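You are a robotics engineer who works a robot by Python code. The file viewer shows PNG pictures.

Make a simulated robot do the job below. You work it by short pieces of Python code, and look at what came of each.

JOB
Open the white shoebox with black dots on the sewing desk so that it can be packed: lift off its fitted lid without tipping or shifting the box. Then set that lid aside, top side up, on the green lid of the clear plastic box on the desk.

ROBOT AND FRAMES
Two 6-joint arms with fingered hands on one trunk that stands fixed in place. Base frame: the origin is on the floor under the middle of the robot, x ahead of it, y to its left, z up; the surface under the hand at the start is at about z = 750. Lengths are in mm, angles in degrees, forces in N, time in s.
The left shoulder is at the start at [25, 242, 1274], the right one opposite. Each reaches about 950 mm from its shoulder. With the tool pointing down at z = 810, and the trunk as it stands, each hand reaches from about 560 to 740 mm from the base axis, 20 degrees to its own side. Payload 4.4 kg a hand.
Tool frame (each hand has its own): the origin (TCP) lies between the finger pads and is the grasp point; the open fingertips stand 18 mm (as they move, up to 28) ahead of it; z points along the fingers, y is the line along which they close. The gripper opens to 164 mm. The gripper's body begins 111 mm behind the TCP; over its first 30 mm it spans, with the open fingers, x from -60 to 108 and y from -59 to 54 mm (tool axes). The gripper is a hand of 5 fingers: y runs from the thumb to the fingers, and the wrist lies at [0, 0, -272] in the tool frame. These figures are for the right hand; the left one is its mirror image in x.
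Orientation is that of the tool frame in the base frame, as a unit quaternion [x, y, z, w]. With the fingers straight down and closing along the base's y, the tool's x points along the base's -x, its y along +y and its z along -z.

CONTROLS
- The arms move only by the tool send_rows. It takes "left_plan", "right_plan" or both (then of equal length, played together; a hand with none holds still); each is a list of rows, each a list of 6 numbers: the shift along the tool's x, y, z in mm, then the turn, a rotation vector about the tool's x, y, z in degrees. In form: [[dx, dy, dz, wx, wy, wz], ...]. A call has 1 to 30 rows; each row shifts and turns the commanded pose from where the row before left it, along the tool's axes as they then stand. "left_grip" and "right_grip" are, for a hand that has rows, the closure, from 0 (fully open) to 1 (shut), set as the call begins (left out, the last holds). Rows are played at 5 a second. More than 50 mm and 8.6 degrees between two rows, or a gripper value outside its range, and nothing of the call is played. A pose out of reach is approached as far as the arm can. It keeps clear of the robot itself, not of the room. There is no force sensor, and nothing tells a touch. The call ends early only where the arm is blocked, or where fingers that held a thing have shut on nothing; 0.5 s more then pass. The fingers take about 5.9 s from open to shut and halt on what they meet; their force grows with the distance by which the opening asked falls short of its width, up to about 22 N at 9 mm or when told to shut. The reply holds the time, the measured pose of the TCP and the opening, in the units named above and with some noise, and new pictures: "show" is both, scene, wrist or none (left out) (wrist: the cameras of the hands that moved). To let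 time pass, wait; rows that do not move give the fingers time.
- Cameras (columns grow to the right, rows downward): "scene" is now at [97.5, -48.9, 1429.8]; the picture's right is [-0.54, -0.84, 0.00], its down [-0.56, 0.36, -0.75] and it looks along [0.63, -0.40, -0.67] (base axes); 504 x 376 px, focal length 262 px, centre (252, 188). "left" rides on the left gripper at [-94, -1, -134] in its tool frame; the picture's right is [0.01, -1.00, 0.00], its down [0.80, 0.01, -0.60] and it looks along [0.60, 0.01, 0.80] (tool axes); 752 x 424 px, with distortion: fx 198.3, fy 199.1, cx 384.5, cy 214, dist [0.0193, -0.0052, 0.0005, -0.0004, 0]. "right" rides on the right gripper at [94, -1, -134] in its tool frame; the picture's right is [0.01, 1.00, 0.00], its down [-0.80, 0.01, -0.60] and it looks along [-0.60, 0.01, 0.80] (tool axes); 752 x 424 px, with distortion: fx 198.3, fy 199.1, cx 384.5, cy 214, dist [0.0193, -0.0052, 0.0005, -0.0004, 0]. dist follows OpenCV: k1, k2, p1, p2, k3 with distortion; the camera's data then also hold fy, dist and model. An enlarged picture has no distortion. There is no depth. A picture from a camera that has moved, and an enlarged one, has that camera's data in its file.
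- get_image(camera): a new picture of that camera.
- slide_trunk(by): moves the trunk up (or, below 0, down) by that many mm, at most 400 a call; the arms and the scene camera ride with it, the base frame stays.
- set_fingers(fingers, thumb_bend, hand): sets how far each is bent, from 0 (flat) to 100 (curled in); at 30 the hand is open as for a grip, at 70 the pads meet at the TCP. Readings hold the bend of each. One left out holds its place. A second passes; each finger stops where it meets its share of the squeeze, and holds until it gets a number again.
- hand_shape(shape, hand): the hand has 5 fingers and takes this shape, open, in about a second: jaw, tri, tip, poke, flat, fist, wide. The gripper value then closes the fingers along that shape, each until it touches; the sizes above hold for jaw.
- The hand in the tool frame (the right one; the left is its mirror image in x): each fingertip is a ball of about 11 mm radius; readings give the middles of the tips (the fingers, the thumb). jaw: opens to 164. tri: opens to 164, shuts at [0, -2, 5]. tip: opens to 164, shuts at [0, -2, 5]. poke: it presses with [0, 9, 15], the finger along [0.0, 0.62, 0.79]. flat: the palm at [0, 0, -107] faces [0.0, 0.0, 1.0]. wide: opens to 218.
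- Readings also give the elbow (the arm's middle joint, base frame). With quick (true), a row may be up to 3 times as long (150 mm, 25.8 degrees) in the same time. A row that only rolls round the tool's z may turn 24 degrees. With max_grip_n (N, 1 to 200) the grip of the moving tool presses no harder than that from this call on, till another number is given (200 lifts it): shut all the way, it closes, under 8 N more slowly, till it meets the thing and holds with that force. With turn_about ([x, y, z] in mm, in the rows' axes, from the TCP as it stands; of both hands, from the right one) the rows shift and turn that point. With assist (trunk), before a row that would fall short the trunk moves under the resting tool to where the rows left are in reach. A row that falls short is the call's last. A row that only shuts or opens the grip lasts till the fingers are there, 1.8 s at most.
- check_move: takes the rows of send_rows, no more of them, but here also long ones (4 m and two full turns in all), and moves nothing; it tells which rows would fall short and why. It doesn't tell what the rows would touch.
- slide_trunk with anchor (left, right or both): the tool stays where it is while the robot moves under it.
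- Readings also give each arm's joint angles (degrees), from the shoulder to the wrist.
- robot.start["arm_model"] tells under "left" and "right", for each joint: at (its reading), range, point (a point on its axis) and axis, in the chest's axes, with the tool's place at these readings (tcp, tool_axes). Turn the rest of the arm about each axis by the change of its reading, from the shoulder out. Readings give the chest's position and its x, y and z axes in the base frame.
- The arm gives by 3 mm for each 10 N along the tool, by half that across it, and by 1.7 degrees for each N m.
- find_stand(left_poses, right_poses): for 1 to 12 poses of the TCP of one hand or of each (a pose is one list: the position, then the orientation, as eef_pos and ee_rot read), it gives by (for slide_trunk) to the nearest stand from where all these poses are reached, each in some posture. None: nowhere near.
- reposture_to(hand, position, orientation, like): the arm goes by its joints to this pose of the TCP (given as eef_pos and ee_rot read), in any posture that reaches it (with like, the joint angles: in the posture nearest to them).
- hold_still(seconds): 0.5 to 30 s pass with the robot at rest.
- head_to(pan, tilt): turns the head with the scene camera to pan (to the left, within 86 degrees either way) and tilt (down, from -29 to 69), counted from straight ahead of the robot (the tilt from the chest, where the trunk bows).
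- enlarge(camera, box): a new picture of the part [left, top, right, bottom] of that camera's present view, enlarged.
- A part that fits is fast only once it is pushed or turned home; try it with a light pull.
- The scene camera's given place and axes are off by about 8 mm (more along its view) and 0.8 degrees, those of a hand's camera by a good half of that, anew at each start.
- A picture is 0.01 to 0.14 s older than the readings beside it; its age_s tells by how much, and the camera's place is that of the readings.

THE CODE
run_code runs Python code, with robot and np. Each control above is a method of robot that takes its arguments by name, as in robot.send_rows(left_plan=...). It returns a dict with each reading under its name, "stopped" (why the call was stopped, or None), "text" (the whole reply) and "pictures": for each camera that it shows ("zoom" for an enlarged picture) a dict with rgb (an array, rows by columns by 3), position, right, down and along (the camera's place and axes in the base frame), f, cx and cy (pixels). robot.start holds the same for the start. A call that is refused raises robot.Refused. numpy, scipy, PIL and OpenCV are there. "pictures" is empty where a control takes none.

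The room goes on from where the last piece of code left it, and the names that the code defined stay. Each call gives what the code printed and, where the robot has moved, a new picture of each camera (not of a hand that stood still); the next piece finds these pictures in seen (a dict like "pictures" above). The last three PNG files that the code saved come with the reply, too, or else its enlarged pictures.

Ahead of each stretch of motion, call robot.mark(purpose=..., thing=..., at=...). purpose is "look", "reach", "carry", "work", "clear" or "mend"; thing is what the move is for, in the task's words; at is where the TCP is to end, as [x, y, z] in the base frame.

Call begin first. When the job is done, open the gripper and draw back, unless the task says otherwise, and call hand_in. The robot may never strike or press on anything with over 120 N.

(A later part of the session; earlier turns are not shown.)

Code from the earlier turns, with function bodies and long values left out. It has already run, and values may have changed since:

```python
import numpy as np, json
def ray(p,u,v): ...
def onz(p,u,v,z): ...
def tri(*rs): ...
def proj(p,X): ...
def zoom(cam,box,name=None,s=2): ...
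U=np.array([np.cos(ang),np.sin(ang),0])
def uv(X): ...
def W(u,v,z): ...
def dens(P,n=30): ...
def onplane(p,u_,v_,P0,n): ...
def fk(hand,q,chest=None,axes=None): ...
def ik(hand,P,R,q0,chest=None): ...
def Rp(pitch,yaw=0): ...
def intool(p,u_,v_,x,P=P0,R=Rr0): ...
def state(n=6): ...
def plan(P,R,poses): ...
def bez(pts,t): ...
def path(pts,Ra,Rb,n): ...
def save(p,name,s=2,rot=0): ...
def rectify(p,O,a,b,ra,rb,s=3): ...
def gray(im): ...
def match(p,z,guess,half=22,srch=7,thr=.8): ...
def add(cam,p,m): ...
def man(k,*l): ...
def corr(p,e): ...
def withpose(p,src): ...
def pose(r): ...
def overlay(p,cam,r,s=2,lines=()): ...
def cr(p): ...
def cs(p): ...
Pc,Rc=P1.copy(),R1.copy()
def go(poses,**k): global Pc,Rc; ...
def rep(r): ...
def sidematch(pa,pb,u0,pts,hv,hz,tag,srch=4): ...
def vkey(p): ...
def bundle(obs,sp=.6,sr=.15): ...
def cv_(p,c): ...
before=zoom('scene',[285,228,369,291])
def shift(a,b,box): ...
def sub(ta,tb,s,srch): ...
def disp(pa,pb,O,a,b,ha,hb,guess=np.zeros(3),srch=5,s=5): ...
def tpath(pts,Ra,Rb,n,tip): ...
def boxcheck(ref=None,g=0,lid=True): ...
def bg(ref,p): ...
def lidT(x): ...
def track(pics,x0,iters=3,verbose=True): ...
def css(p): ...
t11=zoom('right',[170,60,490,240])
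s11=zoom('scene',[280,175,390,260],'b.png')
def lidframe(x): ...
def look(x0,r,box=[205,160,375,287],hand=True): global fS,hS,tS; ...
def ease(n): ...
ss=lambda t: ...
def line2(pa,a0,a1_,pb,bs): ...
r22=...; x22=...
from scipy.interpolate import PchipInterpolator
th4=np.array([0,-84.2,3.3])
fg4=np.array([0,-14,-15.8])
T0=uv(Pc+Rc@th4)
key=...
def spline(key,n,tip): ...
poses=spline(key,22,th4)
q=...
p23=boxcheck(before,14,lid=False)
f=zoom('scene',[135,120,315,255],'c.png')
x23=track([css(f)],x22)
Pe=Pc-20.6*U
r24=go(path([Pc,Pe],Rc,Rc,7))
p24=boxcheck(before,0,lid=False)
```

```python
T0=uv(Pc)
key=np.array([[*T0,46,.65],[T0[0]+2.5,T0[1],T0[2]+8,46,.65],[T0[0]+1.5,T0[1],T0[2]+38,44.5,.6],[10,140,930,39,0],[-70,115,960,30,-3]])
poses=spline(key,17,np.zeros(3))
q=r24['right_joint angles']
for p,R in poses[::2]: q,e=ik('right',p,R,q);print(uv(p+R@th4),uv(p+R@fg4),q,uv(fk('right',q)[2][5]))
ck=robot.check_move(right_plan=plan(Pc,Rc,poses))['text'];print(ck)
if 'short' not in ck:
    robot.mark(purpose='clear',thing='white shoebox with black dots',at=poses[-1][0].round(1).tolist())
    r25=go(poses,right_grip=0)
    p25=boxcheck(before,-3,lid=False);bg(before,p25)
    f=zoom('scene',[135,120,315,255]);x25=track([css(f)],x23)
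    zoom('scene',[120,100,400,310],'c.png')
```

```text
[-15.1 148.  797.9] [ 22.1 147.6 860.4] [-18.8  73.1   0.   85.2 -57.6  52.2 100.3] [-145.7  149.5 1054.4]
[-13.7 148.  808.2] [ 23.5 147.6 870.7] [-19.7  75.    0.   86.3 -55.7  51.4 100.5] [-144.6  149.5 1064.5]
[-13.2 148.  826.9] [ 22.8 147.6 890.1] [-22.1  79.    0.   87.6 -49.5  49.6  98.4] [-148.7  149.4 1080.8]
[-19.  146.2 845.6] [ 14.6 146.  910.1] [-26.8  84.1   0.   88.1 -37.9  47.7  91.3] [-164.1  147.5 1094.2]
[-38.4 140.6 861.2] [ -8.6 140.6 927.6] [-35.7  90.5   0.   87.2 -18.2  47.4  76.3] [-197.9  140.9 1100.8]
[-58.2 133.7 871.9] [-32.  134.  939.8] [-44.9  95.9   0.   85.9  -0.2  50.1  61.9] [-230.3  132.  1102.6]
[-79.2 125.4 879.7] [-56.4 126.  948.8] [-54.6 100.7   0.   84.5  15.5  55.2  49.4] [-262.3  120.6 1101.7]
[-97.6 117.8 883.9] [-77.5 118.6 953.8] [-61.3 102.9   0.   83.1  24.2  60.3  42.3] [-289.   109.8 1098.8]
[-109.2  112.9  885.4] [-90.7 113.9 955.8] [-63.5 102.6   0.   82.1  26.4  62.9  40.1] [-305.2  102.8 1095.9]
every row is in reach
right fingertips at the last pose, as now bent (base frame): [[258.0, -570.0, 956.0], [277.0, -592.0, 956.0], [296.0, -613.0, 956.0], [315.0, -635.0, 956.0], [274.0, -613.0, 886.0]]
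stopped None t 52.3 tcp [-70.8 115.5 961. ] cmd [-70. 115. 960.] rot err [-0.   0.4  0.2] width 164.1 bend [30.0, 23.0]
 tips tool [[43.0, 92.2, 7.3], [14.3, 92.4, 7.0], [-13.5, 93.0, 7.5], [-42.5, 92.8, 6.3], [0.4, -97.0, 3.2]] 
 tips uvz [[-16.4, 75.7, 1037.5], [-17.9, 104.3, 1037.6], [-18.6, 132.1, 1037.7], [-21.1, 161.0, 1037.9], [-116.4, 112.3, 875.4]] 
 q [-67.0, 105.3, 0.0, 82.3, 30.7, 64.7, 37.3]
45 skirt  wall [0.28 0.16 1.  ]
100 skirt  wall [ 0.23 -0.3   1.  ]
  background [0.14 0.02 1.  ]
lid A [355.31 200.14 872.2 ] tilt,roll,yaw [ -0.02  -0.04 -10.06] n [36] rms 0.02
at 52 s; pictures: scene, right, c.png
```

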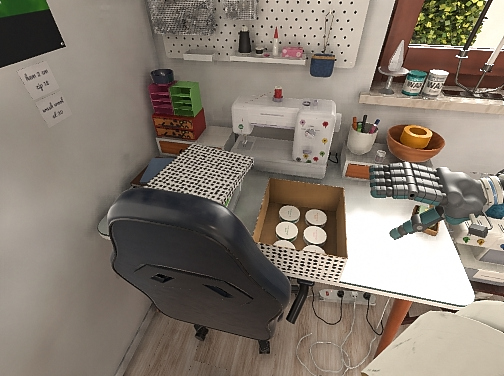

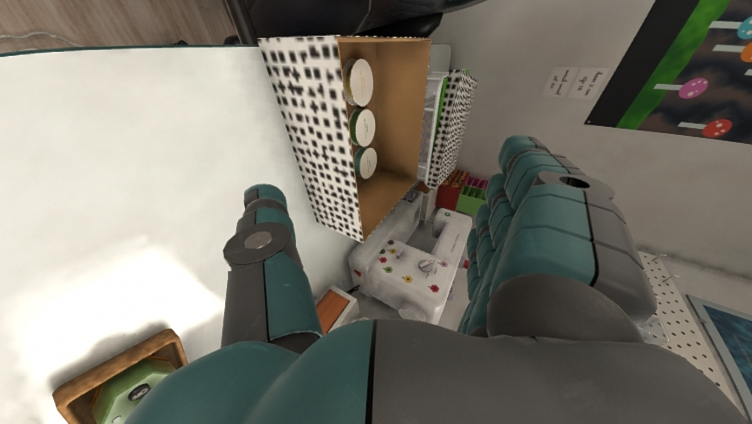

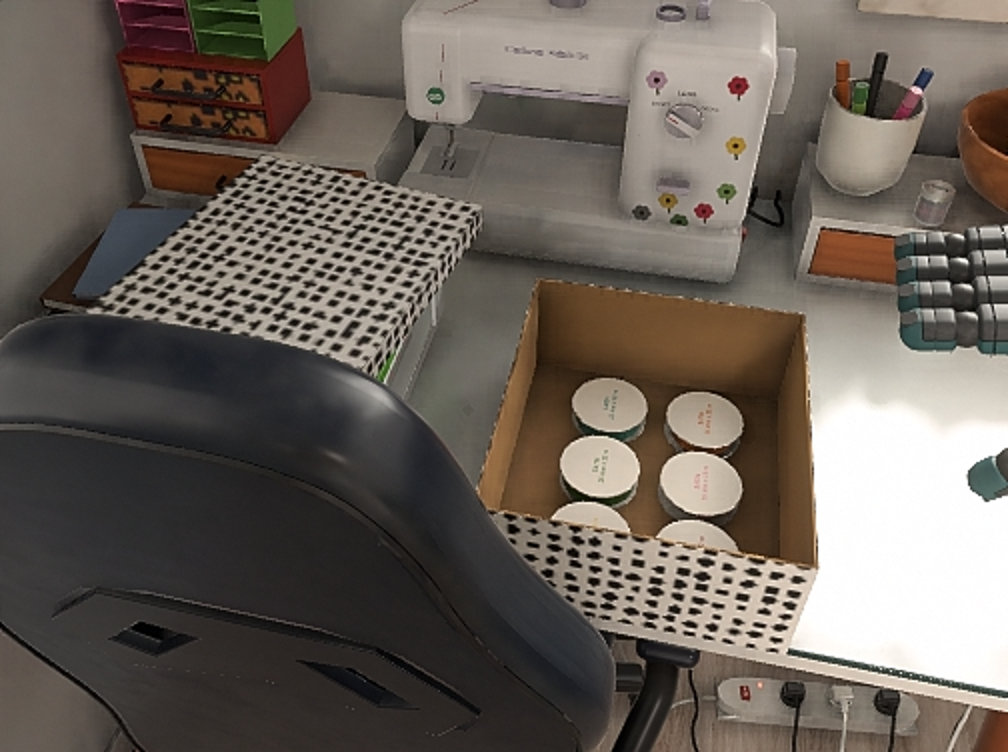

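Request:
hand_in()

```text
Handed in.
```

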